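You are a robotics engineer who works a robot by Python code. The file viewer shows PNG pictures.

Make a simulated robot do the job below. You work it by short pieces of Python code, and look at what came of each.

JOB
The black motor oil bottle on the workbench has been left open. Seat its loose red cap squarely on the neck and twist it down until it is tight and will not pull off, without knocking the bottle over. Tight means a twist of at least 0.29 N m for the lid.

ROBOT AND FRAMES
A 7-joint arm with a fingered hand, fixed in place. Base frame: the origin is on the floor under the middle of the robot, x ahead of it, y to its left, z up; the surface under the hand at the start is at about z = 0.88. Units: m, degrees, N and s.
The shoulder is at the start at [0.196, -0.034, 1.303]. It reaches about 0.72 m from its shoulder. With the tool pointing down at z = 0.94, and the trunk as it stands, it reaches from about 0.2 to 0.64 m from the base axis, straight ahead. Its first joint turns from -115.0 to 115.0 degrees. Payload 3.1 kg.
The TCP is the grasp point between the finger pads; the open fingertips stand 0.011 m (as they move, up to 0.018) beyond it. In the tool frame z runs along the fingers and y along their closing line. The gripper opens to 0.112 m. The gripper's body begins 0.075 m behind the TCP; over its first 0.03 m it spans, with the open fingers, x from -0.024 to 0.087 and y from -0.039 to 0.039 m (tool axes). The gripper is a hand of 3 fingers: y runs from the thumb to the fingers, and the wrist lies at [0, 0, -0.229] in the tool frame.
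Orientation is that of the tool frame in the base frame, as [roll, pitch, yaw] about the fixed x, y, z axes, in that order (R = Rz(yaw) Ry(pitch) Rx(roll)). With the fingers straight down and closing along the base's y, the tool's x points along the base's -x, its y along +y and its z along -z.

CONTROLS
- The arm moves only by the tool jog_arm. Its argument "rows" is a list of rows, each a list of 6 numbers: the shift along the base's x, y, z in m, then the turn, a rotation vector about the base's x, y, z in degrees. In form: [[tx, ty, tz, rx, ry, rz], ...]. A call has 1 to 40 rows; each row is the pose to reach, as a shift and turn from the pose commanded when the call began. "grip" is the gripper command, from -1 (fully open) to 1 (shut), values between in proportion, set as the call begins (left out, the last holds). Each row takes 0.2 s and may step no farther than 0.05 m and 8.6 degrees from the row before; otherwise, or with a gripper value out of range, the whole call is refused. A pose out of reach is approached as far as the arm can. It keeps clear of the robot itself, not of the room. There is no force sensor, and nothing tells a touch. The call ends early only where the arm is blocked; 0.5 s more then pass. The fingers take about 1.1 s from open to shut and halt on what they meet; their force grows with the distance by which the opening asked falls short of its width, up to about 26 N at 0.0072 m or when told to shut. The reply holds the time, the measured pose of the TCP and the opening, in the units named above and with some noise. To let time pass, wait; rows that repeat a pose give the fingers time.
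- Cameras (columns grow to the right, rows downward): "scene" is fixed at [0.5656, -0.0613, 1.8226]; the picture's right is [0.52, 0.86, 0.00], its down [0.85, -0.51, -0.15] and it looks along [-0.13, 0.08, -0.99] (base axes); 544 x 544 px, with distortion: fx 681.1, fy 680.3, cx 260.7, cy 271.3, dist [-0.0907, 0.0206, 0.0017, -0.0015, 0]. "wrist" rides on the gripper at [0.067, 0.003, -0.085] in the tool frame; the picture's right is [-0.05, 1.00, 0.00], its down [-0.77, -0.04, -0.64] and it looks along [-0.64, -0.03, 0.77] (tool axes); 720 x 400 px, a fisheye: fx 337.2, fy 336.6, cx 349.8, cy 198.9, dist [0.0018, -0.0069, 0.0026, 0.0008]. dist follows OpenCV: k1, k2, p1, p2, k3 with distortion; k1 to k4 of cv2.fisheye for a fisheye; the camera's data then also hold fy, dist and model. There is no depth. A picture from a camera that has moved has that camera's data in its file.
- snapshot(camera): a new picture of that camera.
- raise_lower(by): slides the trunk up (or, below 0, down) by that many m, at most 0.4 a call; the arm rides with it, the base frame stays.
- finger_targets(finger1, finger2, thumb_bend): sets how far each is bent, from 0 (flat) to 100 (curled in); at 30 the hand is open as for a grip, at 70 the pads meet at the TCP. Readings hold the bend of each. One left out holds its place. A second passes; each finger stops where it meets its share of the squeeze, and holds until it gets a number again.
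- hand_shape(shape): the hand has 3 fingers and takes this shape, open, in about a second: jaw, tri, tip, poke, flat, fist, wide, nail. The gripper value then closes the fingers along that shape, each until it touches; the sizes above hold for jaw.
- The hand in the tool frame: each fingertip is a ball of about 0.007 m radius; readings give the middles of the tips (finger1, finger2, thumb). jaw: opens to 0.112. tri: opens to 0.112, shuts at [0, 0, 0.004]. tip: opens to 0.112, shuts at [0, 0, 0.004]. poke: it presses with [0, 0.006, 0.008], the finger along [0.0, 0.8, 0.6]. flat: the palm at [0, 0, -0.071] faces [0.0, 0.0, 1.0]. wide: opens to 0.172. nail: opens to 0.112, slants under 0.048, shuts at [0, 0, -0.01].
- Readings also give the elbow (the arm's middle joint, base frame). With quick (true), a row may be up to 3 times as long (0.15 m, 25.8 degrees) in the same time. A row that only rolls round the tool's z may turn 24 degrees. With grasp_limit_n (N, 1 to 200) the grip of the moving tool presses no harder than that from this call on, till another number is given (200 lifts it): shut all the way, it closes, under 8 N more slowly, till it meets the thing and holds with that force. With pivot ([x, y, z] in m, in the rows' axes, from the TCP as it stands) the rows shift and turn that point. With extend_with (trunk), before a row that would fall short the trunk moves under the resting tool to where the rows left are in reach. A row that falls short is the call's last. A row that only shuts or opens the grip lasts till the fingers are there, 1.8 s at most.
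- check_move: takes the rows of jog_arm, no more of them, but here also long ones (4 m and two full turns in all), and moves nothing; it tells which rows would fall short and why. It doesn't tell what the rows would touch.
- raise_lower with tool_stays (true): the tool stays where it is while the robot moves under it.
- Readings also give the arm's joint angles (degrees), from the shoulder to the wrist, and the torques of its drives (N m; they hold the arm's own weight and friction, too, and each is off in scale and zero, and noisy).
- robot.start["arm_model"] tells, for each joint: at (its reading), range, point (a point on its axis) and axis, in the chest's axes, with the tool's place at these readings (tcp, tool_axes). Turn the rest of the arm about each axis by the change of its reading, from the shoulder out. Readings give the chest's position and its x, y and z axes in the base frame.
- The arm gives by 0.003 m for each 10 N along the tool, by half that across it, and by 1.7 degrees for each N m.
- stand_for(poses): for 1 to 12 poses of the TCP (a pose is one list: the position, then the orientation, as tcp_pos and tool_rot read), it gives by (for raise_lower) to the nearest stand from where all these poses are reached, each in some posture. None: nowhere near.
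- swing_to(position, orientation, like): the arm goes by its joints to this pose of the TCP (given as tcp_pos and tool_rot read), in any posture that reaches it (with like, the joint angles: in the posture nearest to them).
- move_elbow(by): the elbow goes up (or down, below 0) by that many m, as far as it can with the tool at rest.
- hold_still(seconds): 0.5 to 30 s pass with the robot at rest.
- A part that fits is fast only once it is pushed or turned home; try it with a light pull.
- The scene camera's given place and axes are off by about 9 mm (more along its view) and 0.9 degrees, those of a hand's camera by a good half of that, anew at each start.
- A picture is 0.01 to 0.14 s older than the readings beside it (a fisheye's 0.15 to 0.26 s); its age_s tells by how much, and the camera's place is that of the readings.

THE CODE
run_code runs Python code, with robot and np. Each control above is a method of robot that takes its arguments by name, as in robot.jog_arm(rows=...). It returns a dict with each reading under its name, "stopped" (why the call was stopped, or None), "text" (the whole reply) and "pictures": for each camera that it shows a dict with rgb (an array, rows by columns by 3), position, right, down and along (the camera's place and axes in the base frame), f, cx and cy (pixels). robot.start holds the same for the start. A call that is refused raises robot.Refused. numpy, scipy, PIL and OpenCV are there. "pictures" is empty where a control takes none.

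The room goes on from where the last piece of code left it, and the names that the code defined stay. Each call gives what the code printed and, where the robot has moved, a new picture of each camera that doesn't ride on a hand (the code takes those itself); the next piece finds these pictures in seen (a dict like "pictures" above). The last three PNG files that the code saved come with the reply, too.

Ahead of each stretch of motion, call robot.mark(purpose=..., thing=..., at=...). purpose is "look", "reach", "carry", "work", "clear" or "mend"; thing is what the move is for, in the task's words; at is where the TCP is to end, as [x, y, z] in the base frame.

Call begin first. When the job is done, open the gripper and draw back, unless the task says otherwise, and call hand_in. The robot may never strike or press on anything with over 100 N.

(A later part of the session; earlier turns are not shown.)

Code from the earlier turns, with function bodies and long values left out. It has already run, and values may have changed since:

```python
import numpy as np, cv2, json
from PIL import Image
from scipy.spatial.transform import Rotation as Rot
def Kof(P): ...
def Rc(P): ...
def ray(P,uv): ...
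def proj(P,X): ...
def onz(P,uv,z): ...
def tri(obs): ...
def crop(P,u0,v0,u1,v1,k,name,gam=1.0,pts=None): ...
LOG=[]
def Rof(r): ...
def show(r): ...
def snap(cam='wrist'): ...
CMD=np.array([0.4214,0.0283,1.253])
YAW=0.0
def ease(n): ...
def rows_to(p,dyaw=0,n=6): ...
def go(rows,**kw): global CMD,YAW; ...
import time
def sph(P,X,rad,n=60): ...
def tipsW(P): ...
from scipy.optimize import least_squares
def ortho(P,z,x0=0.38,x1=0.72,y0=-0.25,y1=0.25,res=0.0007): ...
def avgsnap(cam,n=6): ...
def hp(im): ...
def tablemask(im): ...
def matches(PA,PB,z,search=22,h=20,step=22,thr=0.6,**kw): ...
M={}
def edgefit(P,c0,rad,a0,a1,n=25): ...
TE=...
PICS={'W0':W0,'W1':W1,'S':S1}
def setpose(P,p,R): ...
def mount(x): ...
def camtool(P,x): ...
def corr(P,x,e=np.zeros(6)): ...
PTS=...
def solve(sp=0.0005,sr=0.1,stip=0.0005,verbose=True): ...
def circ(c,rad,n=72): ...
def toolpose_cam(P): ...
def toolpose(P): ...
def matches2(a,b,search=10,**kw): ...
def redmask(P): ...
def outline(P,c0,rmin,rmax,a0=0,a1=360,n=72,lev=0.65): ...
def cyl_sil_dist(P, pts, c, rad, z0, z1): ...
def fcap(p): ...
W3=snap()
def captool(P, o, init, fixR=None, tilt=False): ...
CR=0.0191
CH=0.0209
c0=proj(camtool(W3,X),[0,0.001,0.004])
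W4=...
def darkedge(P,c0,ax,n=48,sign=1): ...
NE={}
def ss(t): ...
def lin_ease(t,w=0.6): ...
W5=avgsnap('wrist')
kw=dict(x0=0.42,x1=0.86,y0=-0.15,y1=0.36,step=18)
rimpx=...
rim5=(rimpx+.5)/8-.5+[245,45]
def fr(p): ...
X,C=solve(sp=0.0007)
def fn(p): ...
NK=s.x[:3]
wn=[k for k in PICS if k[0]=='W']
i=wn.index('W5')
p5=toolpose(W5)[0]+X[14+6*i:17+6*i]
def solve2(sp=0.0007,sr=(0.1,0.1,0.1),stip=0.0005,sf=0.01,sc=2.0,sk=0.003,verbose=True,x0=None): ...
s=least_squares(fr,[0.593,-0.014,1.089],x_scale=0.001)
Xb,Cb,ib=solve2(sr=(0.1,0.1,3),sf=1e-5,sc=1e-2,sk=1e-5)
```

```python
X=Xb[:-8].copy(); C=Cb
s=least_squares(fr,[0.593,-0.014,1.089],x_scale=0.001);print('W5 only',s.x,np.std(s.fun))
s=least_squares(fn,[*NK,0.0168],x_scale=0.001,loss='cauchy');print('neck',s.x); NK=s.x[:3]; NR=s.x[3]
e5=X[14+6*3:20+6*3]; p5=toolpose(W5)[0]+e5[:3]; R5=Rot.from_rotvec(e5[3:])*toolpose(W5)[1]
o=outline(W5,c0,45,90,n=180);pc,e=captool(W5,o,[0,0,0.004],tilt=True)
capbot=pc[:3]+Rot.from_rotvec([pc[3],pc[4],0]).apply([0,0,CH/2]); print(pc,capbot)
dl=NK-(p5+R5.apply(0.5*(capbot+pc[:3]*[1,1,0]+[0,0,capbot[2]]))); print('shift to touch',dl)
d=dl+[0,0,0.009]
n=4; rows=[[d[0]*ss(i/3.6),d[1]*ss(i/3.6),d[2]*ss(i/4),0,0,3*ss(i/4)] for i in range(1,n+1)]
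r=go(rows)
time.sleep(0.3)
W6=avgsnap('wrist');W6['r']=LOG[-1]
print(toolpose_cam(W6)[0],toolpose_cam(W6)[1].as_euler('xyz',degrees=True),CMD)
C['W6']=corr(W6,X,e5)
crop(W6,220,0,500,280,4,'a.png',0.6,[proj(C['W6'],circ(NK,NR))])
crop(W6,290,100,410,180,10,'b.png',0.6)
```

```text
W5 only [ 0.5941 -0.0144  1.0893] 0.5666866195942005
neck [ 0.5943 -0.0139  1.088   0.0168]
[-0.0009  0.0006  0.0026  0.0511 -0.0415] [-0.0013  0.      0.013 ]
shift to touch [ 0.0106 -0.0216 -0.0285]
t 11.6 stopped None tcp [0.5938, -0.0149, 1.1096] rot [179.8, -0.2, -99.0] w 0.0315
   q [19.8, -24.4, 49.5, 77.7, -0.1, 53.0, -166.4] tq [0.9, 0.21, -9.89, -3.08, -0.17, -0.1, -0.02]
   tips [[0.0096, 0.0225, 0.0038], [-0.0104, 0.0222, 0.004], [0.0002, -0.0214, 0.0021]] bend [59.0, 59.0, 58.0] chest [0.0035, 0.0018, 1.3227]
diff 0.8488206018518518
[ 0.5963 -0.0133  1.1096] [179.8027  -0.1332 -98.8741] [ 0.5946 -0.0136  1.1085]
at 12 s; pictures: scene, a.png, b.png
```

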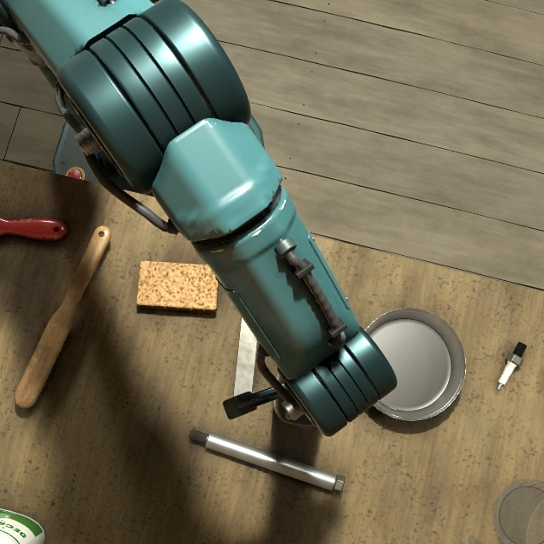

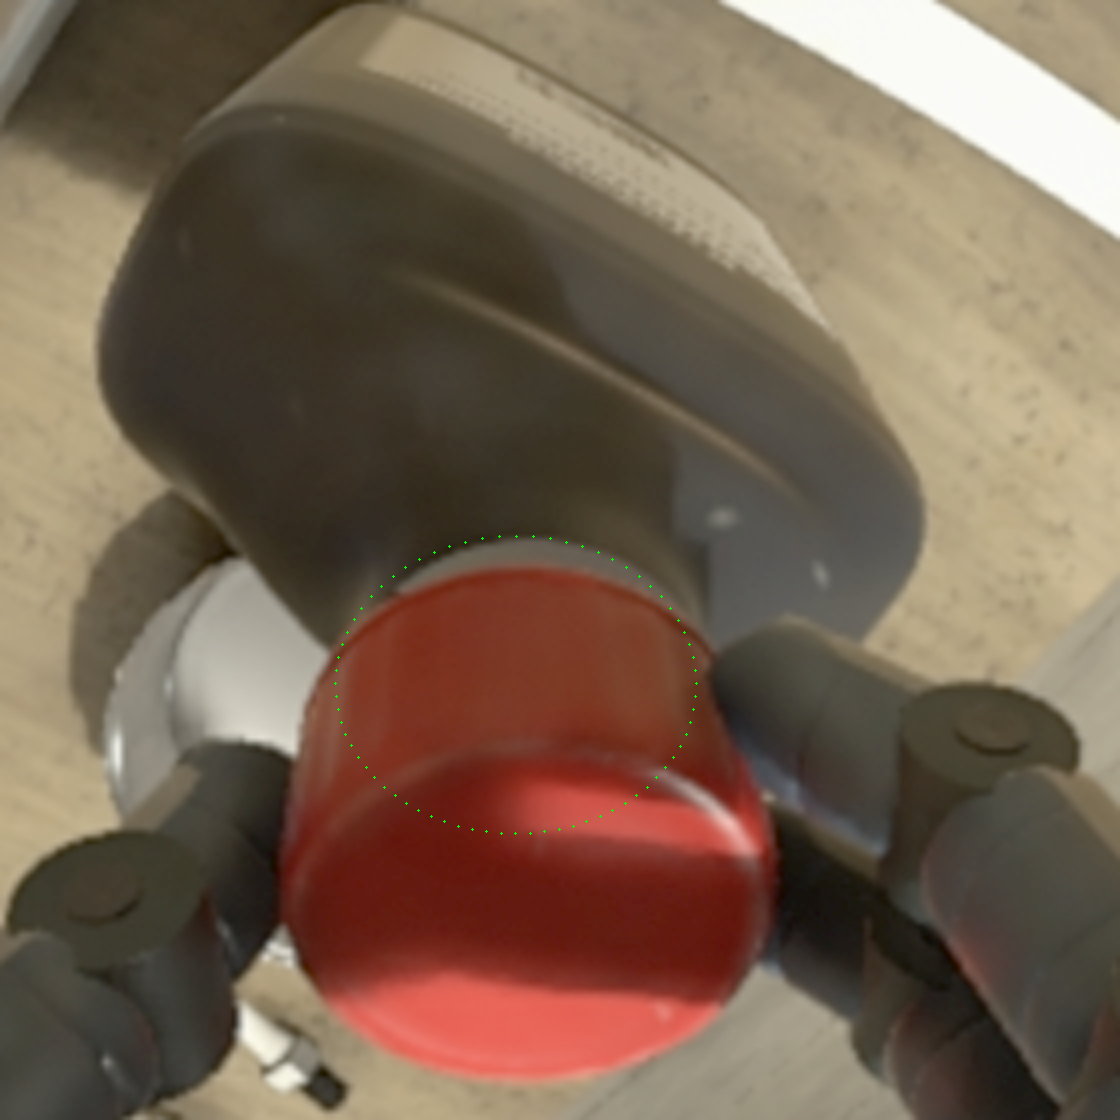

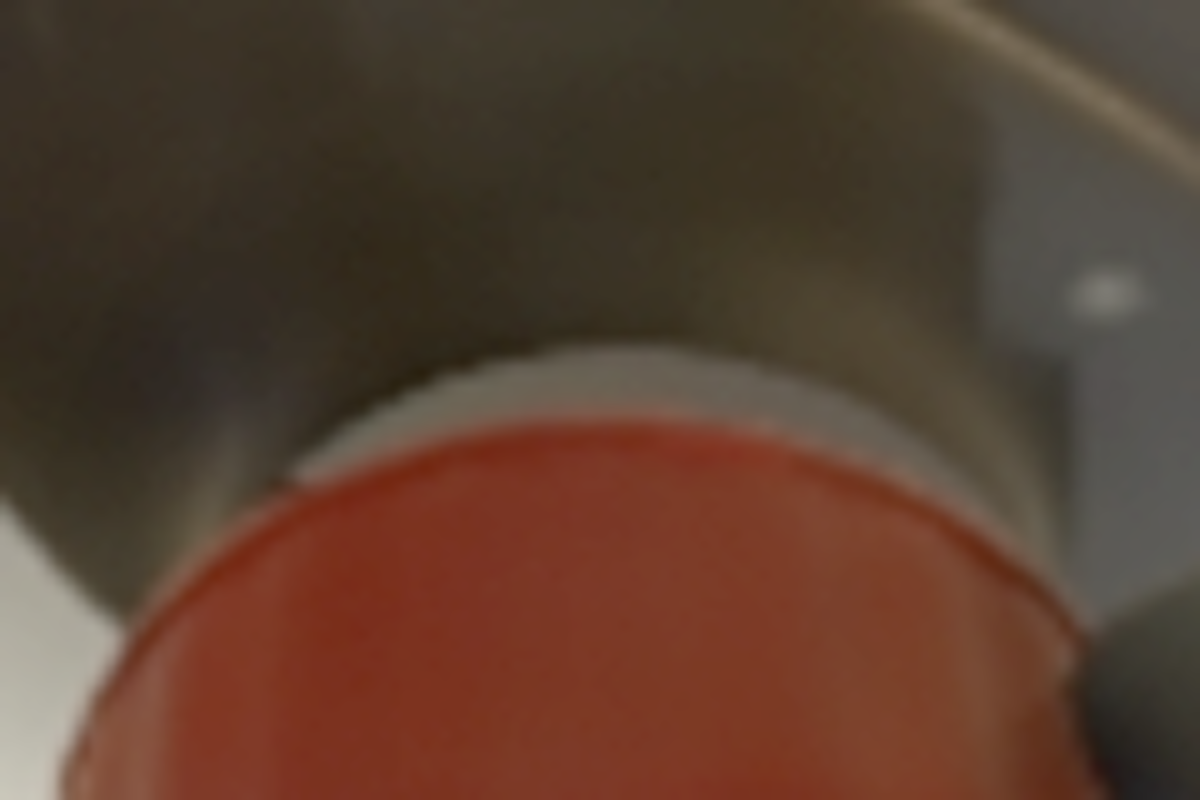

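```python
def locate(P,e0,refs=('W5','W1','S'),search=8,kw=dict(x0=0.40,x1=0.86,y0=-0.30,y1=0.36,step=18)):
    e=np.array(e0,float)
    for it in range(2):
        Cp=corr(P,X,e); ms={k:matches(Cp,C[k],X[12],search=search,thr=0.7,**kw) for k in refs}
        ms={k:m for k,m in ms.items() if len(m)>2}
        tg={k:onz(C[k],m[:,2:4],X[12]) for k,m in ms.items()}
        def f(e):
            Cp=corr(P,X,e)
            return np.concatenate([(onz(Cp,m[:,:2],X[12])-tg[k])[:,:2].ravel()/0.0003 for k,m in ms.items()]+[e[:3]/0.0015,e[3:]/np.radians([0.3,0.3,5])])
        s=least_squares(f,e,x_scale=0.001,loss='cauchy'); e=s.x
    p=toolpose(P)[0]+e[:3]; R=Rot.from_rotvec(e[3:])*toolpose(P)[1]
    print('n',{k:len(m) for k,m in ms.items()},'med',np.median(np.abs(s.fun))*0.3,'e',e[:3],np.degrees(e[3:]),'tool',p,R.as_euler('xyz',degrees=True))
    return e,p,R
e6,p6,R6=locate(W6,e5); C['W6']=corr(W6,X,e6)
arc=(np.array([(300,472),(400,405),(500,362),(630,343),(750,360),(850,405),(930,462),(990,520)],float)+.5)/10-.5+[290,100]
s=least_squares(lambda p:(np.linalg.norm(onz(C['W6'],arc,NK[2])[:,:2]-p[:2],axis=1)-NR)/0.0003,NK[:2],x_scale=0.001);print('arc centre',s.x,np.std(s.fun),'NK',NK)
o=outline(W6,c0,45,90,n=180);pc,e=captool(W6,o,[0,0,0.004],tilt=True)
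capbot=pc[:3]+Rot.from_rotvec([pc[3],pc[4],0]).apply([0,0,CH/2]); print(pc[:3],np.degrees(pc[3:]),capbot)
print('cap bottom',p6+R6.apply(capbot),'cap mid',p6+R6.apply(pc[:3]))
Ct=camtool(W6,X); Rt=Rot.from_rotvec([pc[3],pc[4],0])
crop(W6,270,110,430,280,6,'a.png',0.6,[proj(C['W6'],circ(NK,NR)),proj(Ct,pc[:3]+Rt.apply(circ([0,0,CH/2],CR))),proj(Ct,pc[:3]+Rt.apply(circ([0,0,-CH/2],CR)))])
```

```text
n {'W5': 54, 'W1': 22, 'S': 57} med 0.1439395443765465 e [-0.0004 -0.0006  0.0023] [-0.1431 -0.08   -0.3819] tool [ 0.5943 -0.0149  1.1119] [179.9026  -0.3052 -99.3383]
arc centre [ 0.5937 -0.0127] 0.6090510849646774 NK [ 0.5943 -0.0139  1.088 ]
[-0.0008  0.0005  0.0023] [ 1.4013 -1.1687] [-0.001   0.0003  0.0128]
cap bottom [ 0.5942 -0.0139  1.0992] cap mid [ 0.5939 -0.014   1.1096]
at 12 s; pictures: a.png
```

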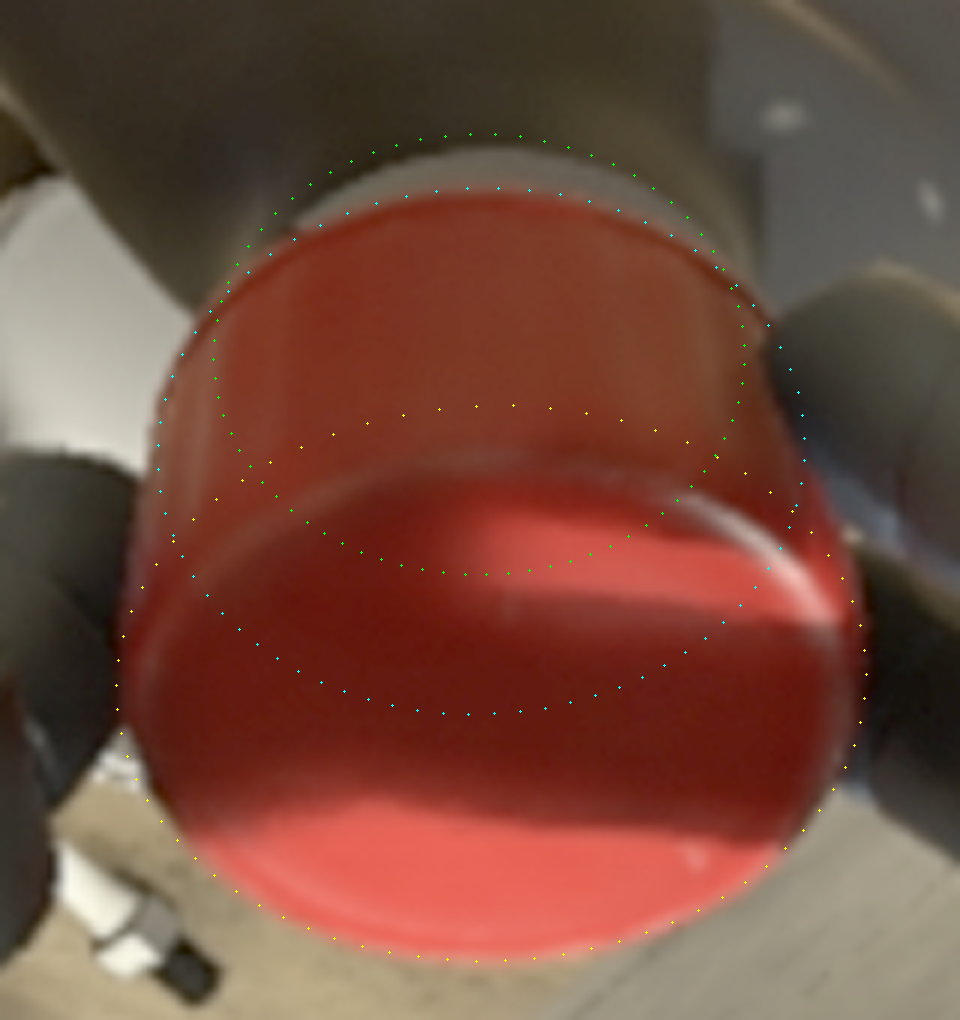

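```python
Wt=snap(); print('age',Wt['age_s'],'diff to W6',np.abs(Wt['rgb'].astype(float)-W6['rgb']).mean())
r=robot.hold_still(seconds=0.5);LOG.append({k:v for k,v in r.items() if k!='pictures'});show(r)
W7=avgsnap('wrist');W7['r']=LOG[-1]
print(toolpose_cam(W7)[0],toolpose_cam(W7)[1].as_euler('xyz',degrees=True),CMD)
e7,p7,R7=locate(W7,e6); C['W7']=corr(W7,X,e7)
crop(W7,290,100,410,180,10,'b.png',0.6)
```

```text
age 0.25 diff to W6 1.498880787037037
t 12.1 stopped None tcp [0.5938, -0.0149, 1.1096] rot [179.8, -0.2, -99.0] w 0.0315
   q [19.8, -24.4, 49.5, 77.7, -0.1, 52.9, -166.3] tq [0.54, 0.13, -10.28, -2.95, -0.17, -0.01, 0.0]
   tips [[0.0096, 0.0225, 0.0038], [-0.0104, 0.0222, 0.004], [0.0002, -0.0214, 0.0021]] bend [59.0, 59.0, 58.0] chest [0.0035, 0.0018, 1.3227]
diff 7.524181712962963
[ 0.5962 -0.0133  1.1097] [179.8467  -0.1378 -98.9247] [ 0.5946 -0.0136  1.1085]
n {'W5': 183, 'W1': 90, 'S': 133} med 0.0933245208171972 e [ 0.0005 -0.0021 -0.0006] [ 0.0315  0.0468 -0.0389] tool [ 0.5952 -0.0164  1.109 ] [179.7651  -0.1544 -99.0124]
at 12 s; pictures: scene, b.png
```

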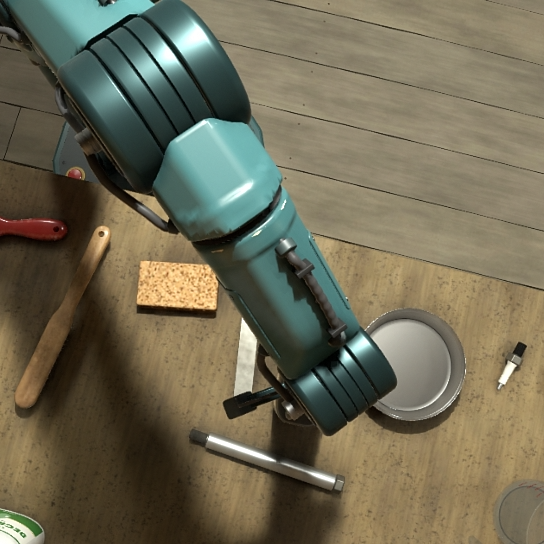

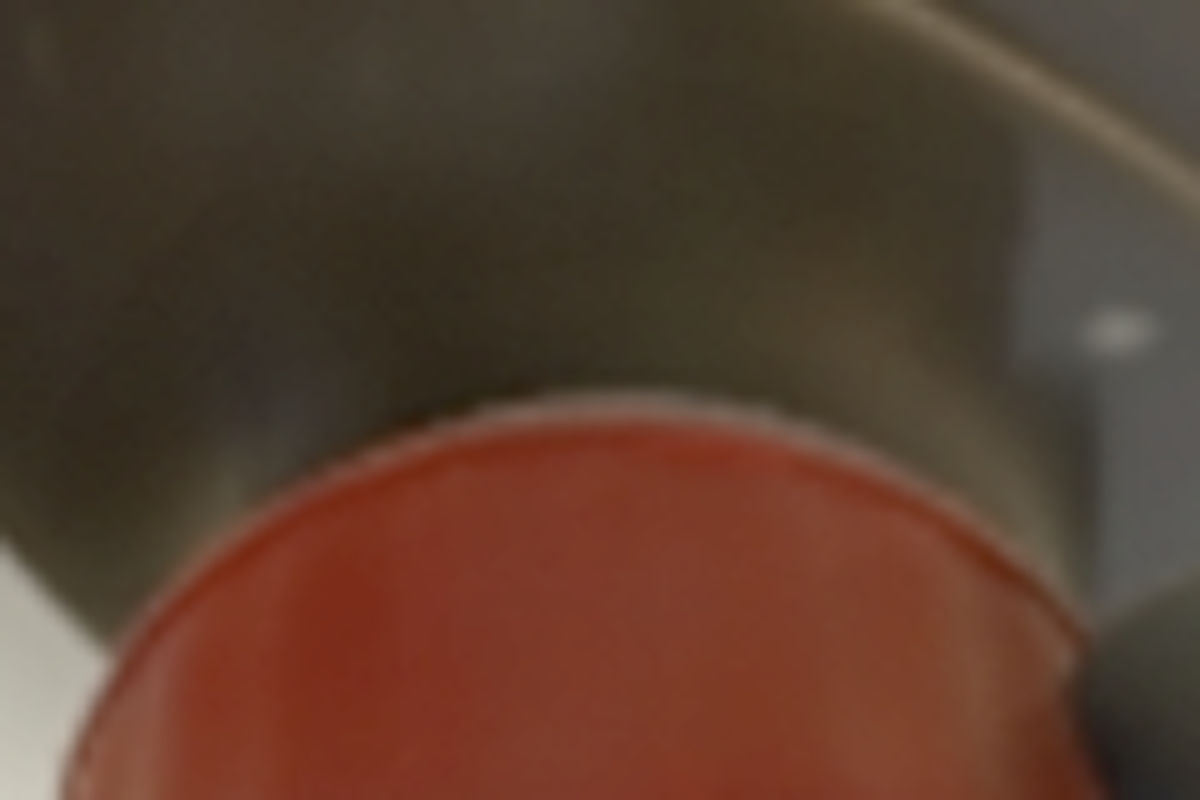

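```python
W7b=avgsnap('wrist',8);W7b['r']=W7['r'];print(np.abs(W7b['rgb'].astype(float)-W7['rgb']).mean());W7=W7b
PICS['W4']=W4;PICS['W6']=W6;PICS['W7']=W7
C['W7']=corr(W7,X,e7)
kw4=dict(x0=0.40,x1=0.66,y0=-0.08,y1=0.24,step=10)
C['W4']=corr(W4,X,np.array([0.001,0.0005,-0.003,0,0,0]))
for k in ('W2','W1'):
    m=matches(C['W4'],C[k],X[12],search=10,h=16,**kw4);print(k,len(m),np.median(m[:,4:],0) if len(m) else 0, m[:,5:].std(0) if len(m) else 0); M['W4',k]=m
kw7=dict(x0=0.40,x1=0.86,y0=-0.30,y1=0.36,step=26)
for a,b in (('W7','W5'),('W7','W0'),('W7','W1'),('W7','S'),('W6','W7')):
    M[a,b]=matches(C[a],C[b],X[12],search=5,thr=0.75,**kw7);print(a,b,len(M[a,b]))
LAG={'W0':None,'W4':None,'W7':None,'W1':np.array([0.054,0.038,-0.143,0,0,0])*0.12,'W2':np.array([0,0,-0.017,0,0,0]),
     'W5':np.array([0.0021,-0.0025,-0.0008,0,0,np.radians(4.98)]),'W6':np.array([0.0008,-0.0016,-0.003,0,0,np.radians(0.47)])}
arc7=(np.array([(500,408),(560,396),(630,390),(700,396),(780,411),(850,440)],float)+.5)/10-.5+[290,100]
RIMS={'W0':NE['W0'],'W1':NE['W1'],'W5':rim5,'W6':arc,'W7':arc7}
def solve3(sp=0.0008,sr=0.12):
    wn=[k for k in PICS if k[0]=='W']; N=14+6*len(wn)
    def E(x,i,k): return x[14+6*i:20+6*i]-(0 if LAG[k] is None else x[N+4+i]*LAG[k]*10)
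    def cams(x):
        C={k:corr(PICS[k],x,E(x,i,k)) for i,k in enumerate(wn)}; C['S']=corr(PICS['S'],x); return C
    def f(x):
        C=cams(x); res=[x[0:3]/0.004,x[3:6]/np.radians(0.4),x[6:9]/0.007,x[9:12]/np.radians(0.7),[(x[12]-0.88)/0.005,(x[13]-0.007)/0.0005],(x[N+4:]*10-0.4)/0.4]
        for i,k in enumerate(wn): res+= [x[14+6*i:17+6*i]/sp,x[17+6*i:20+6*i]/np.radians(sr)]
        for (a,b),m in M.items():
            if len(m)<2: continue
            d=(onz(C[a],m[:,0:2],x[12])-onz(C[b],m[:,2:4],x[12]))[:,:2].ravel()/0.0004
            res.append(d/(1+d*d/2)**0.35)
        for k,Ee in TE.items():
            Ct=camtool(PICS[k],x)
            for tip,e in zip(PICS[k]['r']['fingertips'],Ee):
                d=(np.linalg.norm(np.cross(ray(Ct,e),np.array(tip)-Ct['position']),axis=1)-x[13])/0.0005
                res.append(d/(1+d*d/2)**0.35*np.sqrt(3/len(e)))
        for k,e in RIMS.items():
            d=(np.linalg.norm(onz(C[k],e,x[N+2])[:,:2]-x[N:N+2],axis=1)-x[N+3])/(0.0006 if k in('W0','W1') else 0.0003)
            res.append(d/(1+d*d/2)**0.35*np.sqrt(6/len(e)))
        return np.concatenate(res)
    x0=np.zeros(N+4+len(wn));x0[:14]=X[:14];x0[N:N+4]=[*NK,NR];x0[N+4:]=[0,0.01,0.02,0.07,0,0.075,0]
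    s=least_squares(f,x0,x_scale=0.001); x=s.x; sd=np.sqrt(np.diag(np.linalg.pinv(s.jac.T@s.jac)))
    print('cost',s.cost,len(s.fun));print('mount d',x[:3],sd[:3],np.degrees(x[3:6]),np.degrees(sd[3:6]));print('table',x[12],sd[12],'tip r',x[13]);print('neck',x[N:N+4],sd[N:N+4])
    ES={}
    for i,k in enumerate(wn): print(k,x[14+6*i:17+6*i],np.degrees(x[17+6*i:20+6*i]),'lag',x[N+4+i]*10); ES[k]=E(x,i,k)
    return x,cams(x),ES,x[N:N+4]
X,C,ES,nk=solve3(); NK=nk[:3];NR=nk[3]
p7=toolpose(W7)[0]+ES['W7'][:3];R7=Rot.from_rotvec(ES['W7'][3:])*toolpose(W7)[1]
o=outline(W7,c0,45,90,n=180);pc,e=captool(W7,o,[0,0,0.004],tilt=True)
capbot=pc[:3]+Rot.from_rotvec([pc[3],pc[4],0]).apply([0,0,CH/2]); print(pc[:3],np.degrees(pc[3:]),capbot)
print('tool',p7,'cap bottom',p7+R7.apply(capbot),'cap mid',p7+R7.apply(pc[:3]),'neck',NK, 'shift',NK-p7-R7.apply(capbot))
```

```text
diff 1.0333171296296297
2.565796296296296
W2 95 [ 0.9222 -0.0004 -0.0008] [0.002  0.0021]
W1 64 [ 0.8681 -0.0005  0.0001] [0.0004 0.0008]
W7 W5 89
W7 W0 56
W7 W1 43
W7 S 62
W6 W7 131
cost 609.2932443462 2712
mount d [ 0.004  -0.0002  0.0036] [0.0004 0.0004 0.0008] [-0.0974  0.4379 -0.5323] [0.0522 0.0549 0.1776]
table 0.8801476793441824 0.0009389548489367567 tip r 0.006954084953113743
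neck [ 0.5929 -0.0125  1.0897  0.0167] [0.0005 0.0005 0.0008 0.0001]
W0 [ 0.0009 -0.0006 -0.0009] [0.1194 0.0725 0.0289] lag 0.40000000000000024
W1 [-0.0001  0.0001 -0.0001] [-0.0076  0.1343 -0.0626] lag -0.01537210427022489
W2 [ 0.0006  0.0007 -0.    ] [-0.0174 -0.0686 -0.0583] lag 0.21950416839577958
W5 [-0.0003 -0.     -0.0003] [ 0.0897 -0.1224 -0.0035] lag 0.7003541180938397
W4 [-0.0002  0.0003  0.0007] [0.0353 0.1682 0.0397] lag 0.40000000000000036
W6 [-0.0003 -0.0005  0.0008] [ 0.0926 -0.0138  0.0619] lag 0.5441717052548298
W7 [-0.0007  0.     -0.0001] [0.063  0.0062 0.0067] lag 0.4
[-0.0009  0.0007  0.0023] [ 1.4341 -1.6931] [-0.0012  0.0005  0.0127]
tool [ 0.594  -0.0143  1.1095] cap bottom [ 0.5936 -0.0131  1.0968] cap mid [ 0.5934 -0.0133  1.1073] neck [ 0.5929 -0.0125  1.0897] shift [-0.0007  0.0006 -0.0071]
at 12 s; pictures: none, as the robot has not moved
```

```python
def go(rows,quiet=False,**kw):
    global CMD,YAW
    rows=[[float(x) for x in r] for r in rows]
    r=robot.jog_arm(rows=rows,**kw)
    last=np.array(rows[-1]); dp=last[:3].copy()
    if 'pivot' in kw: pv=np.array(kw['pivot']); dp=dp+pv-Rot.from_rotvec(last[3:],degrees=True).apply(pv)
    CMD=CMD+dp; YAW+=rows[-1][5]
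    LOG.append({k:v for k,v in r.items() if k!='pictures'})
    print('t',r['time_s'],r['stopped'],'cmd',CMD,round(YAW,1),'err',np.round((np.array(r['tcp_pos'])-CMD)*1000,1),'rot',r['tool_rot'],'w',r['grip_width'],'q7',r['joint angles'][6],'tq',r['joint torques'])
    return r
r=go([[-0.0005,0.0004,-0.004,0,0,0],[-0.0007,0.0006,-0.008,0,0,0],[-0.0007,0.0006,-0.011,0,0,0],[-0.0007,0.0006,-0.013,0,0,0]])
for i in range(5):
    if r['tcp_pos'][2]-CMD[2]>0.0024 or r['joint torques'][2]>-7.8: break
    r=go([[0,0,-0.003,0,0,0]])
show(r)
W8=avgsnap('wrist');W8['r']=LOG[-1]
o=outline(W8,c0,45,90,n=180);print(captool(W8,o,[0,0,0.004],tilt=True))
crop(W8,220,0,500,280,4,'a.png',0.6)
```

```text
t 13.2 None cmd [ 0.5939 -0.013   1.0955] 81.0 err [-0.9 -0.7  2.2] rot [179.9, -0.1, -99.0] w 0.0322 q7 -166.2 tq [1.06, -0.41, -7.37, -1.08, -0.11, 0.18, -0.02]
t 13.2 stopped None tcp [0.593, -0.0137, 1.0977] rot [179.9, -0.1, -99.0] w 0.0322
   q [19.8, -24.5, 50.9, 78.1, -0.1, 51.0, -166.2] tq [1.06, -0.41, -7.37, -1.08, -0.11, 0.18, -0.02]
   tips [[0.0096, 0.0225, 0.0038], [-0.0104, 0.0222, 0.004], [-0.0007, -0.0225, 0.0029]] bend [60.0, 59.0, 58.0] chest [0.0008, 0.0011, 1.3243]
diff 3.577001157407407
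(array([-0.001 ,  0.0004,  0.0019,  0.021 , -0.0337]), np.float64(0.5139641734502587))
at 13 s; pictures: scene, a.png
```

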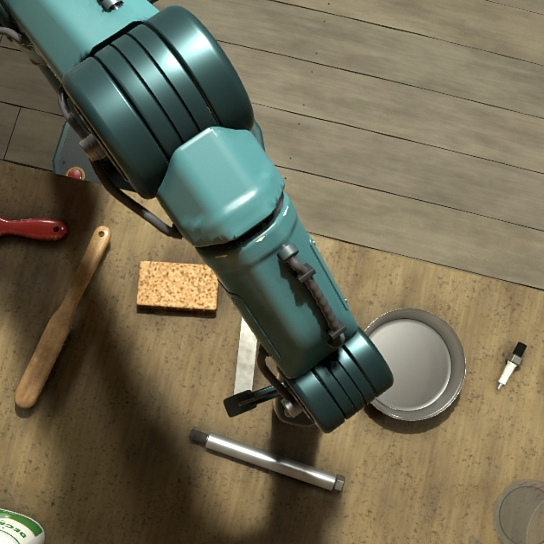

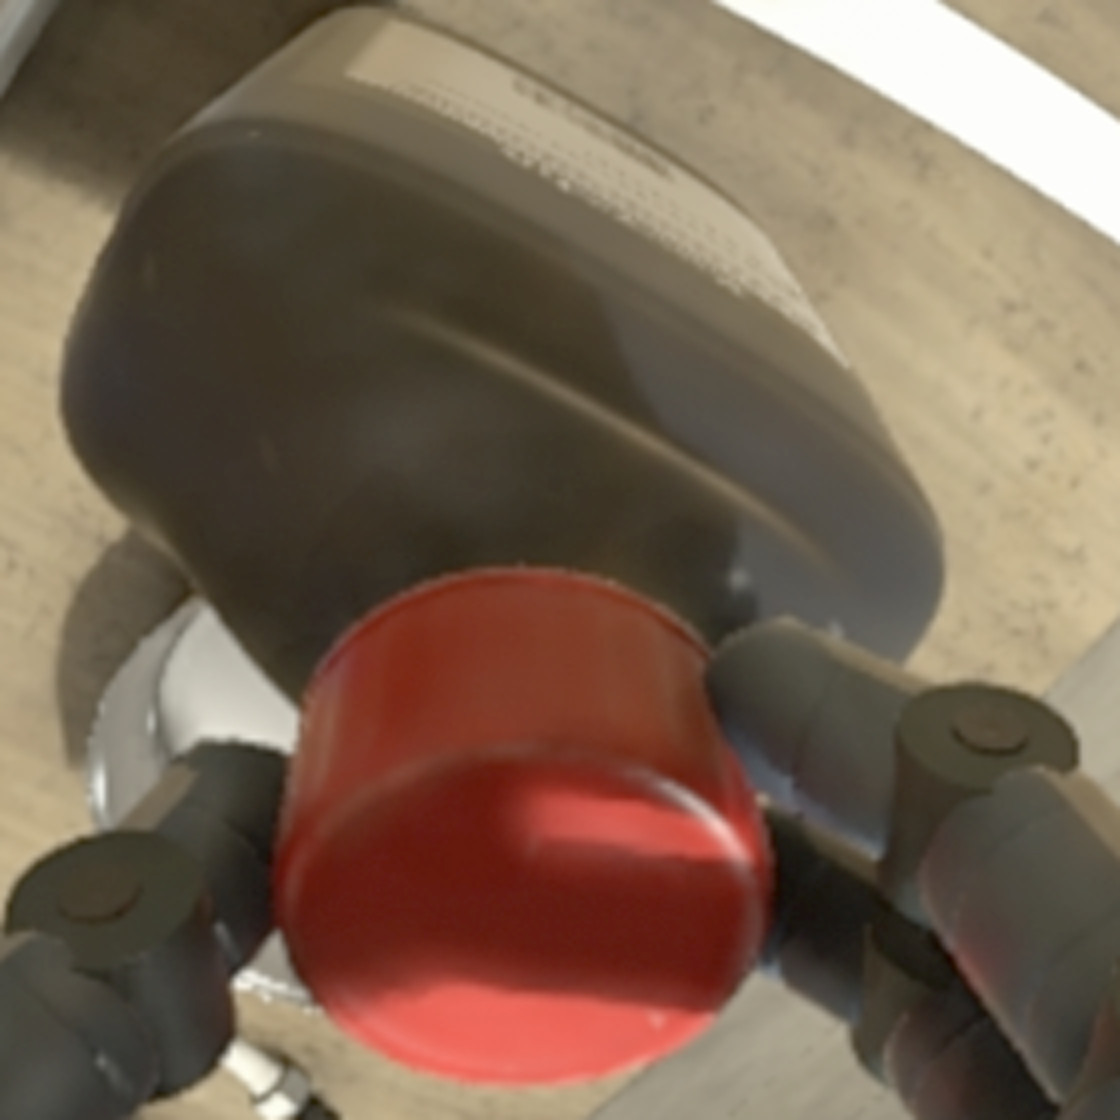

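```python
e8,p8,R8=locate(W8,np.zeros(6),refs=('W7','W5','S'));C['W8']=corr(W8,X,e8)
o=outline(W8,c0,45,90,n=180);pc,e=captool(W8,o,[0,0,0.004],tilt=True)
capbot=pc[:3]+Rot.from_rotvec([pc[3],pc[4],0]).apply([0,0,CH/2]);print('cap bottom',p8+R8.apply(capbot),'neck',NK)
oo=[ortho(C[k],1.035,0.52,0.67,-0.09,0.06,0.0003)[0] for k in ('S','W7','W8')]
Image.fromarray((255*(np.hstack(oo)/255)**0.6).astype(np.uint8)).save('a.png')
oo=[ortho(C[k],0.88,0.50,0.69,-0.11,0.08,0.0004)[0] for k in ('W0','W1','W7')]
Image.fromarray((255*(np.hstack(oo)/255)**0.6).astype(np.uint8)).save('b.png')
```

```text
n {'W7': 252, 'W5': 189, 'S': 134} med 0.04610354924261886 e [ 0.0003 -0.0001  0.0004] [0.0144 0.063  0.0493] tool [ 0.5931 -0.0138  1.0984] [179.8259  -0.0939 -98.9396]
cap bottom [ 0.5931 -0.0125  1.0861] neck [ 0.5929 -0.0125  1.0897]
at 13 s; pictures: a.png, b.png
```

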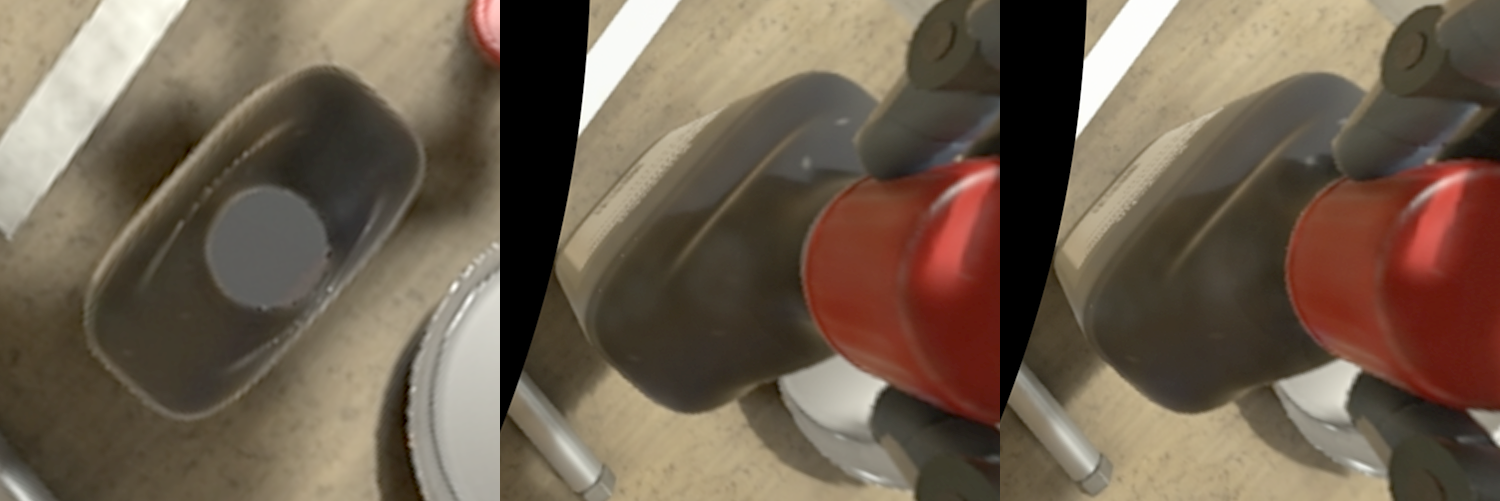

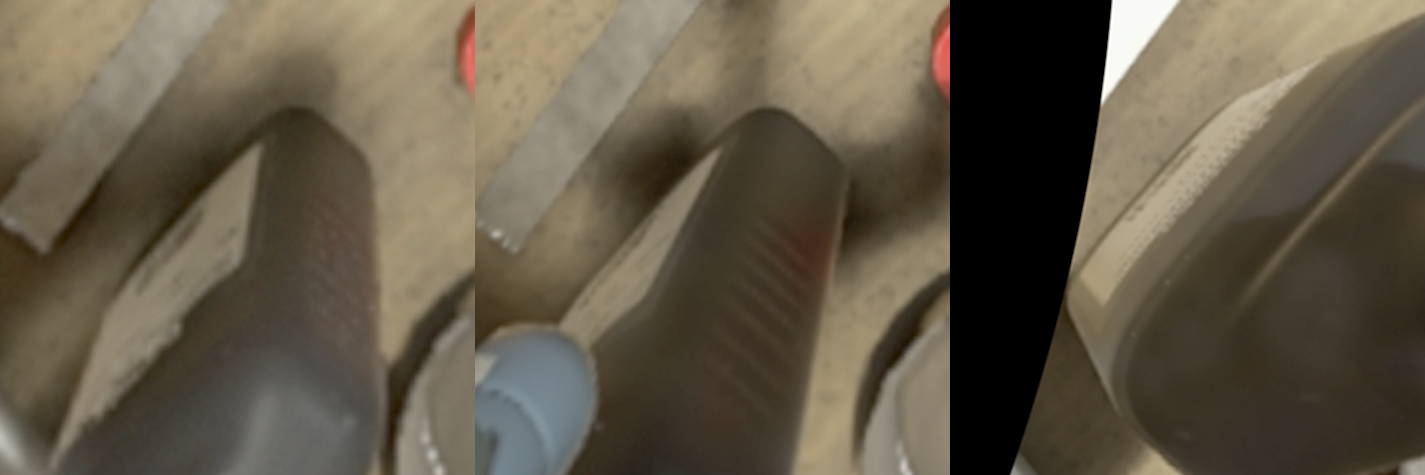

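```python
PV=np.array([-0.0007,0.0004,0])
def pivot_now(): return (Rot.from_euler('z',YAW,degrees=True)*Rot.from_euler('xyz',[180,0,180],degrees=True)).apply(PV).tolist()
def twist(deg,dz,step=8.4,dxy=(0,0),**kw):
    n=int(np.ceil(abs(deg)/step)); return go([[dxy[0]*i/n,dxy[1]*i/n,dz*i/n,0,0,-deg*i/n] for i in range(1,n+1)],pivot=pivot_now(),**kw)
def look(name='a.png',e0=None):
    P=avgsnap('wrist',4);P['r']=LOG[-1]
    o=outline(P,c0,45,90,n=180);pc,e=captool(P,o,[0,0,0.004],tilt=True);print('cap in tool',pc[:3]*1000,np.degrees(pc[3:]))
    crop(P,0,0,720,400,2,name,0.7); return P
robot.mark(purpose='work',thing='red cap',at=[0.593,-0.013,1.093])
r=twist(117,-0.0016); show(r)
W9=look()
```

```text
t 16.4 None cmd [ 0.5928 -0.0122  1.0939] -36.0 err [-0.6 -0.6  3.9] rot [179.9, -0.2, 144.2] w 0.0325 q7 -54.3 tq [-0.18, 0.28, -7.22, -2.51, 0.04, -0.4, 0.03]
t 16.4 stopped None tcp [0.5922, -0.0128, 1.0978] rot [179.9, -0.2, 144.2] w 0.0325
   q [7.0, -7.3, 49.1, 82.4, 0.3, 48.5, -54.3] tq [-0.18, 0.28, -7.22, -2.51, 0.04, -0.4, 0.03]
   tips [[0.0096, 0.0225, 0.0038], [-0.0104, 0.0222, 0.004], [-0.0007, -0.0225, 0.0029]] bend [60.0, 59.0, 58.0] chest [0.0012, 0.0023, 1.3236]
diff 6.7273356481481486
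cap in tool [-0.7567  0.1355  1.3025] [1.1383 0.6435]
at 16 s; pictures: scene, a.png
```

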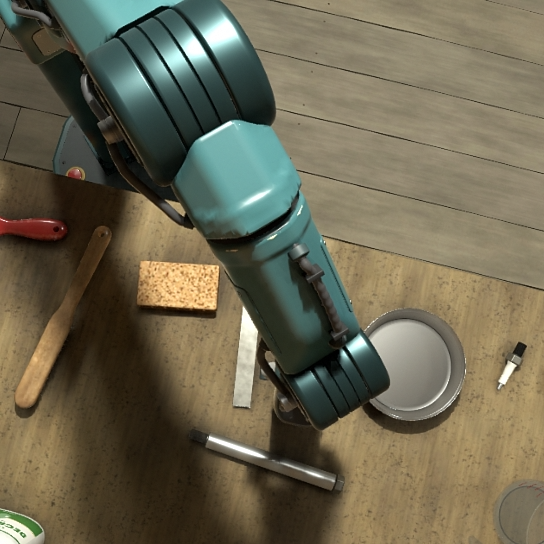

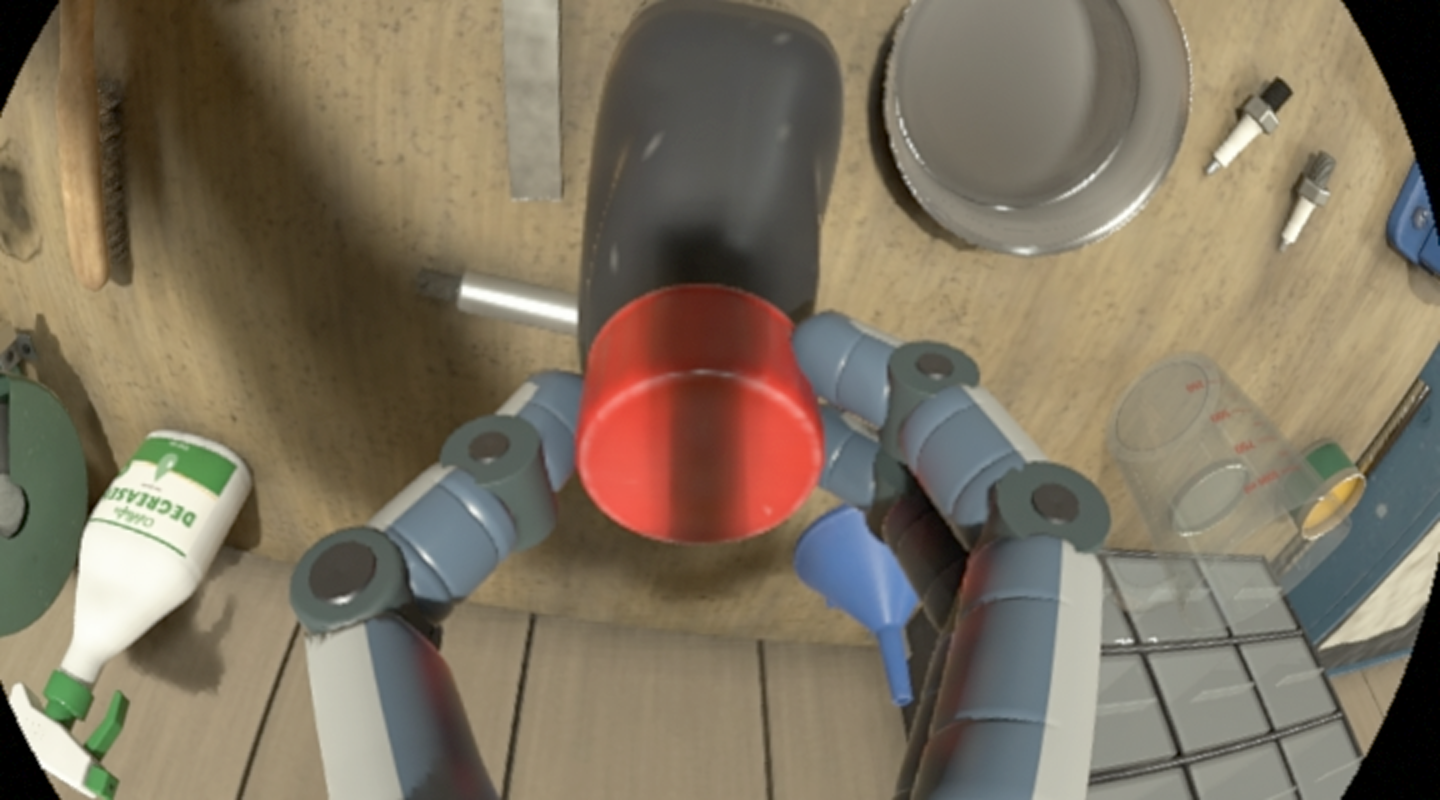

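```python
def capworld(P,lagdeg=4,refs=('W0','W1','S')):
    e,p,R=locate(P,np.array([0,0,0,0,0,np.radians(lagdeg)]),refs=refs,search=22,kw=dict(x0=0.30,x1=0.90,y0=-0.35,y1=0.38,step=22))
    e,p,R=locate(P,e,refs=refs,search=6,kw=dict(x0=0.30,x1=0.90,y0=-0.35,y1=0.38,step=16))
    o=outline(P,c0,45,90,n=180);pc,_=captool(P,o,[0,0,0.004],tilt=True)
    ax=R.apply(Rot.from_rotvec([pc[3],pc[4],0]).apply([0,0,-1.]))
    print('cap mid',p+R.apply(pc[:3]),'bottom',p+R.apply(pc[:3])-ax*CH/2,'axis',np.degrees(ax[:2]))
    return corr(P,X,e)
C['W9']=capworld(W9); _=capworld(W8,0)
oo=[ortho(C[k],1.035,0.52,0.67,-0.09,0.06,0.0003)[0] for k in ('S','W9')]
Image.fromarray((255*(np.hstack(oo)/255)**0.6).astype(np.uint8)).save('a.png')
```

```text
n {'W0': 213, 'W1': 154, 'S': 185} med 0.10409754359819169 e [ 0.0008  0.0004 -0.0006] [ 0.1285 -0.0491  4.7149] tool [ 0.5928 -0.0127  1.0968] [179.7478  -0.2024 148.9634]
n {'W0': 410, 'W1': 320, 'S': 356} med 0.09696945470408226 e [ 0.0008  0.0004 -0.0006] [ 0.1271 -0.0514  4.7162] tool [ 0.5928 -0.0127  1.0968] [179.7476  -0.1997 148.9648]
cap mid [ 0.5935 -0.0129  1.0955] bottom [ 0.5933 -0.013   1.085 ] axis [1.1791 0.3244]
n {'W0': 107, 'W1': 85, 'S': 115} med 0.0949536605350243 e [ 0.0001 -0.0002  0.0002] [0.0489 0.0247 0.0232] tool [ 0.5929 -0.0139  1.0982] [179.8582  -0.0539 -98.9658]
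n {'W0': 201, 'W1': 172, 'S': 229} med 0.09392121453316928 e [ 0.0001 -0.0002  0.0003] [0.0504 0.0278 0.0237] tool [ 0.5929 -0.0139  1.0983] [179.8549  -0.0529 -98.9653]
cap mid [ 0.5927 -0.0129  1.0964] bottom [ 0.5929 -0.0126  1.0859] axis [-1.3373 -1.6892]
at 16 s; pictures: a.png
```

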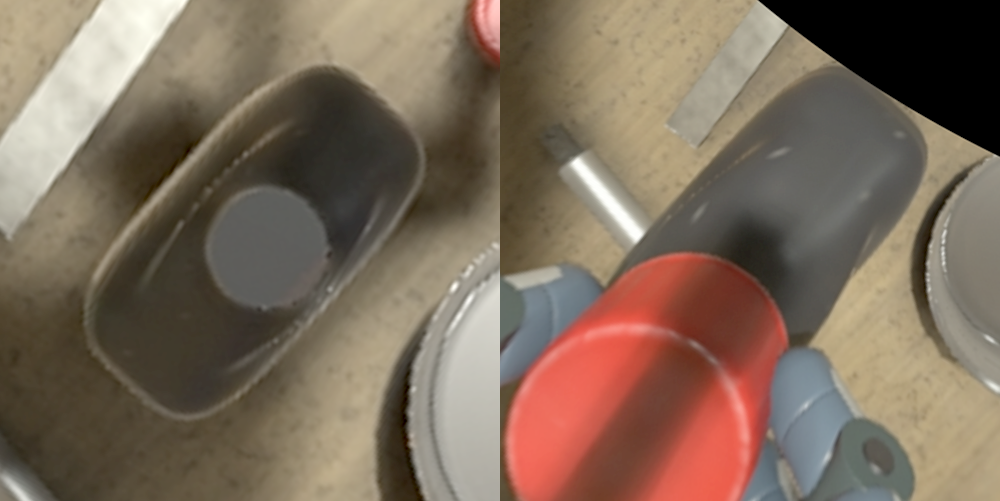

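```python
r=twist(109,-0.0024)
while r['joint torques'][6]<0.13 and r['joint angles'][6]<140 and r['stopped'] is None:
    r=twist(25,-0.0003)
show(r)
W10=look()
C['W10']=capworld(W10)
oo=[ortho(C[k],1.035,0.52,0.67,-0.09,0.06,0.0003)[0] for k in ('S','W10')]
Image.fromarray((255*(np.hstack(oo)/255)**0.6).astype(np.uint8)).save('b.png')
```

```text
t 19.3 None cmd [ 0.5939 -0.0116  1.0915] -145.0 err [-0.6 -0.1  3.9] rot [179.8, -0.1, 35.2] w 0.0324 q7 50.6 tq [0.55, 0.7, -7.03, -2.09, -0.3, -0.22, 0.03]
t 20.2 None cmd [ 0.5942 -0.0118  1.0912] -170.0 err [-0.5 -0.   3.7] rot [179.8, -0.2, 10.5] w 0.0324 q7 74.6 tq [0.43, 0.72, -6.33, -0.72, -0.1, -0.07, 0.18]
t 20.2 stopped None tcp [0.5937, -0.0118, 1.0949] rot [179.8, -0.2, 10.5] w 0.0324
   q [-9.0, 14.1, 49.9, 81.3, -0.1, 48.5, 74.6] tq [0.43, 0.72, -6.33, -0.72, -0.1, -0.07, 0.18]
   tips [[0.0101, 0.021, 0.0047], [-0.0104, 0.0222, 0.004], [-0.0007, -0.0225, 0.0029]] bend [60.0, 60.0, 58.0] chest [0.0016, 0.0027, 1.3237]
diff 1.0014664351851852
cap in tool [-0.8735 -0.0231  0.9229] [-0.4008 -1.8853]
n {'W0': 68, 'W1': 91, 'S': 70} med 0.0817213652324622 e [ 0.0013 -0.0014 -0.0001] [0.2297 0.1827 5.0453] tool [ 0.5949 -0.0131  1.095 ] [-179.9482   -0.0551   15.5224]
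n {'W0': 157, 'W1': 213, 'S': 149} med 0.0891448587872351 e [ 0.0013 -0.0015 -0.    ] [0.2415 0.1789 5.0421] tool [ 0.5949 -0.0131  1.0951] [-179.9375   -0.0614   15.5191]
cap mid [ 0.5941 -0.0134  1.0942] bottom [ 0.5938 -0.0135  1.0837] axis [1.6666 0.8138]
at 20 s; pictures: scene, a.png, b.png
```

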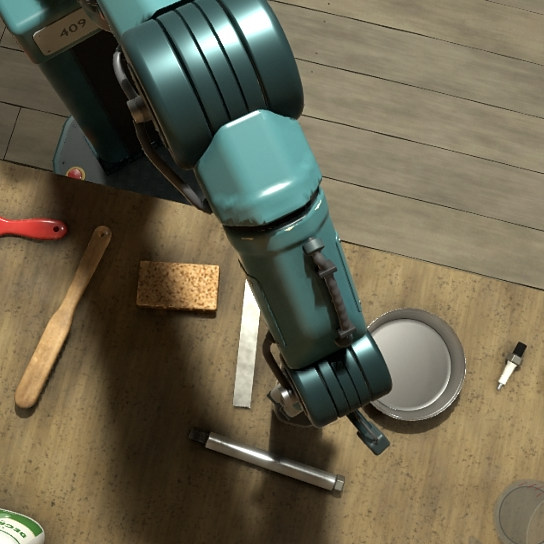

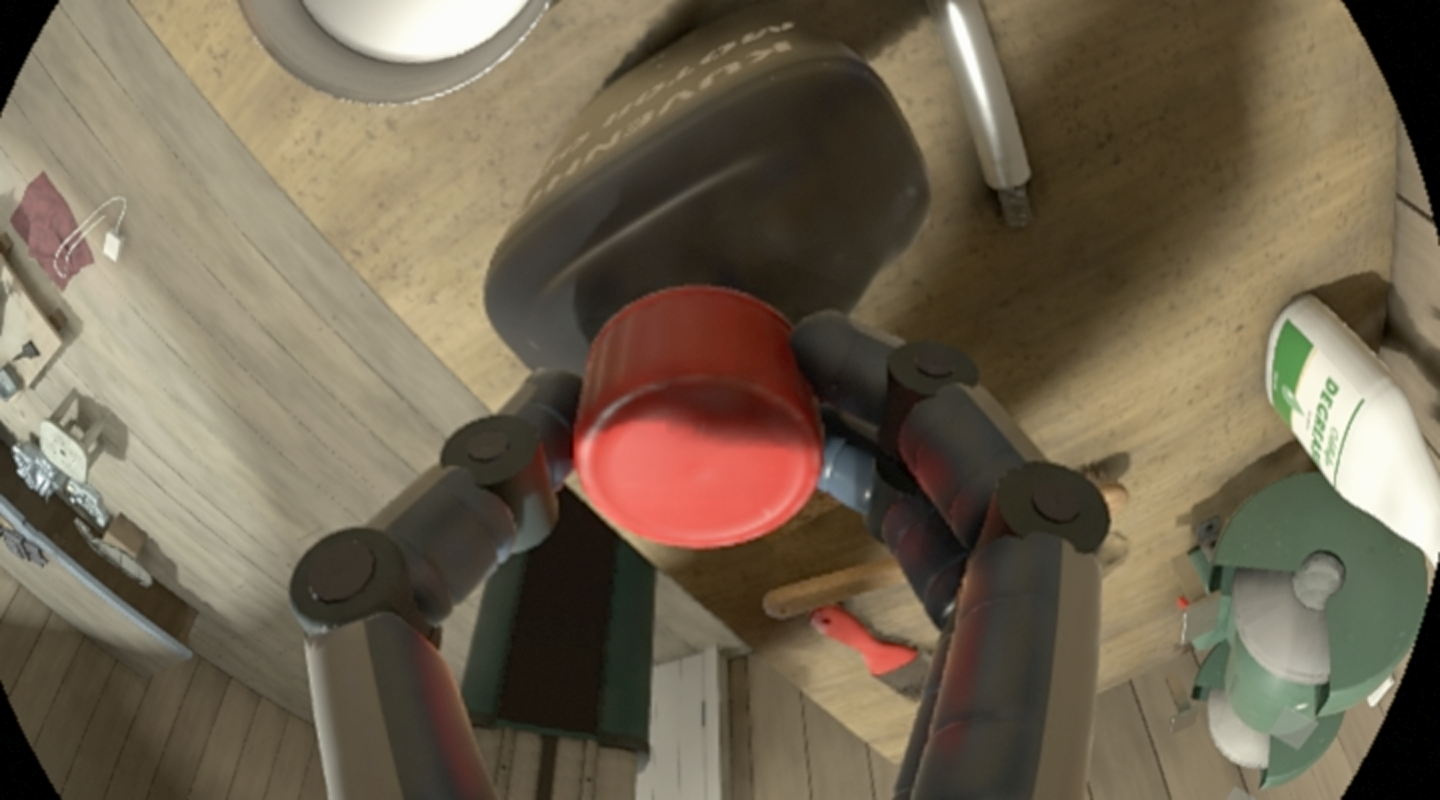

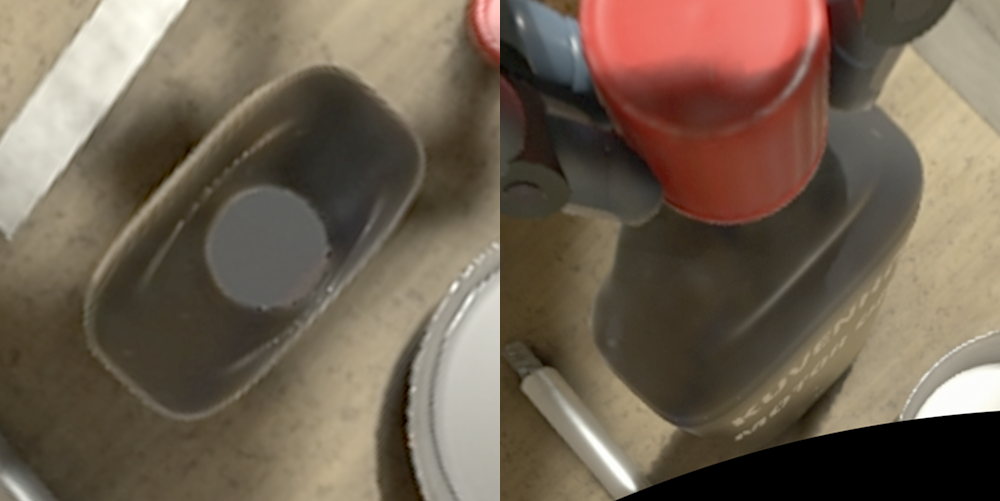

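```python
r=go([[-0.0003,0.0002,-0.0018,0,0,-2],[-0.0004,0.0002,-0.003,0,0,-8]],pivot=pivot_now())
for i in range(3):
    if r['joint torques'][6]>=0.40 or r['stopped'] is not None: break
    r=twist(6,-0.0001)
show(r)
W11=look()
C['W11']=capworld(W11)
oo=[ortho(C[k],1.035,0.52,0.67,-0.09,0.06,0.0003)[0] for k in ('S','W10','W11')]
Image.fromarray((255*(np.hstack(oo)/255)**0.6).astype(np.uint8)).save('b.png')
```

```text
t 21.0 None cmd [ 0.5939 -0.0117  1.0882] -178.0 err [ 0.  -1.4  6.3] rot [179.9, -0.1, 2.4] w 0.0327 q7 82.2 tq [0.34, 0.21, -3.61, -0.02, 0.3, 0.25, 0.27]
t 21.5 None cmd [ 0.5939 -0.0117  1.0881] -184.0 err [-0.3 -1.9  6.3] rot [179.9, -0.1, -3.5] w 0.0327 q7 87.8 tq [0.61, -0.02, -3.73, -0.13, 0.24, 0.19, 0.28]
t 22.1 None cmd [ 0.5939 -0.0118  1.088 ] -190.0 err [-0.2 -1.2  6.4] rot [179.7, -0.4, -9.4] w 0.0327 q7 93.8 tq [-0.28, 0.11, -4.38, 0.11, 0.36, -0.11, 0.29]
t 22.7 None cmd [ 0.594  -0.0119  1.0879] -196.0 err [ 0.2 -0.7  6.5] rot [179.7, -0.3, -15.4] w 0.0327 q7 99.7 tq [0.28, 0.58, -4.17, 0.0, 0.08, 0.04, 0.28]
t 22.7 stopped None tcp [0.5942, -0.0126, 1.0944] rot [179.7, -0.3, -15.4] w 0.0327
   q [-11.9, 17.8, 50.6, 80.2, -0.4, 48.9, 99.7] tq [0.28, 0.58, -4.17, 0.0, 0.08, 0.04, 0.28]
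   tips [[0.0101, 0.021, 0.0047], [-0.0104, 0.0222, 0.004], [-0.0007, -0.0225, 0.0029]] bend [60.0, 60.0, 58.0] chest [0.0007, 0.0013, 1.3239]
diff 1.7691296296296297
cap in tool [-1.0676  0.1562  0.6084] [ 0.7401 -2.8781]
n {'W0': 79, 'W1': 56, 'S': 89} med 0.10139420380592123 e [ 0.001  -0.0008 -0.    ] [0.2682 0.1603 0.9121] tool [ 0.5946 -0.0136  1.0943] [179.9071  -0.0925 -14.4467]
n {'W0': 168, 'W1': 121, 'S': 188} med 0.09234050670539617 e [ 0.001  -0.0008 -0.    ] [0.2788 0.1541 0.9137] tool [ 0.5946 -0.0136  1.0943] [179.9189  -0.0958 -14.4452]
cap mid [ 0.5935 -0.0135  1.0937] bottom [ 0.5931 -0.0133  1.0832] axis [ 2.5288 -1.3317]
at 23 s; pictures: scene, a.png, b.png
```

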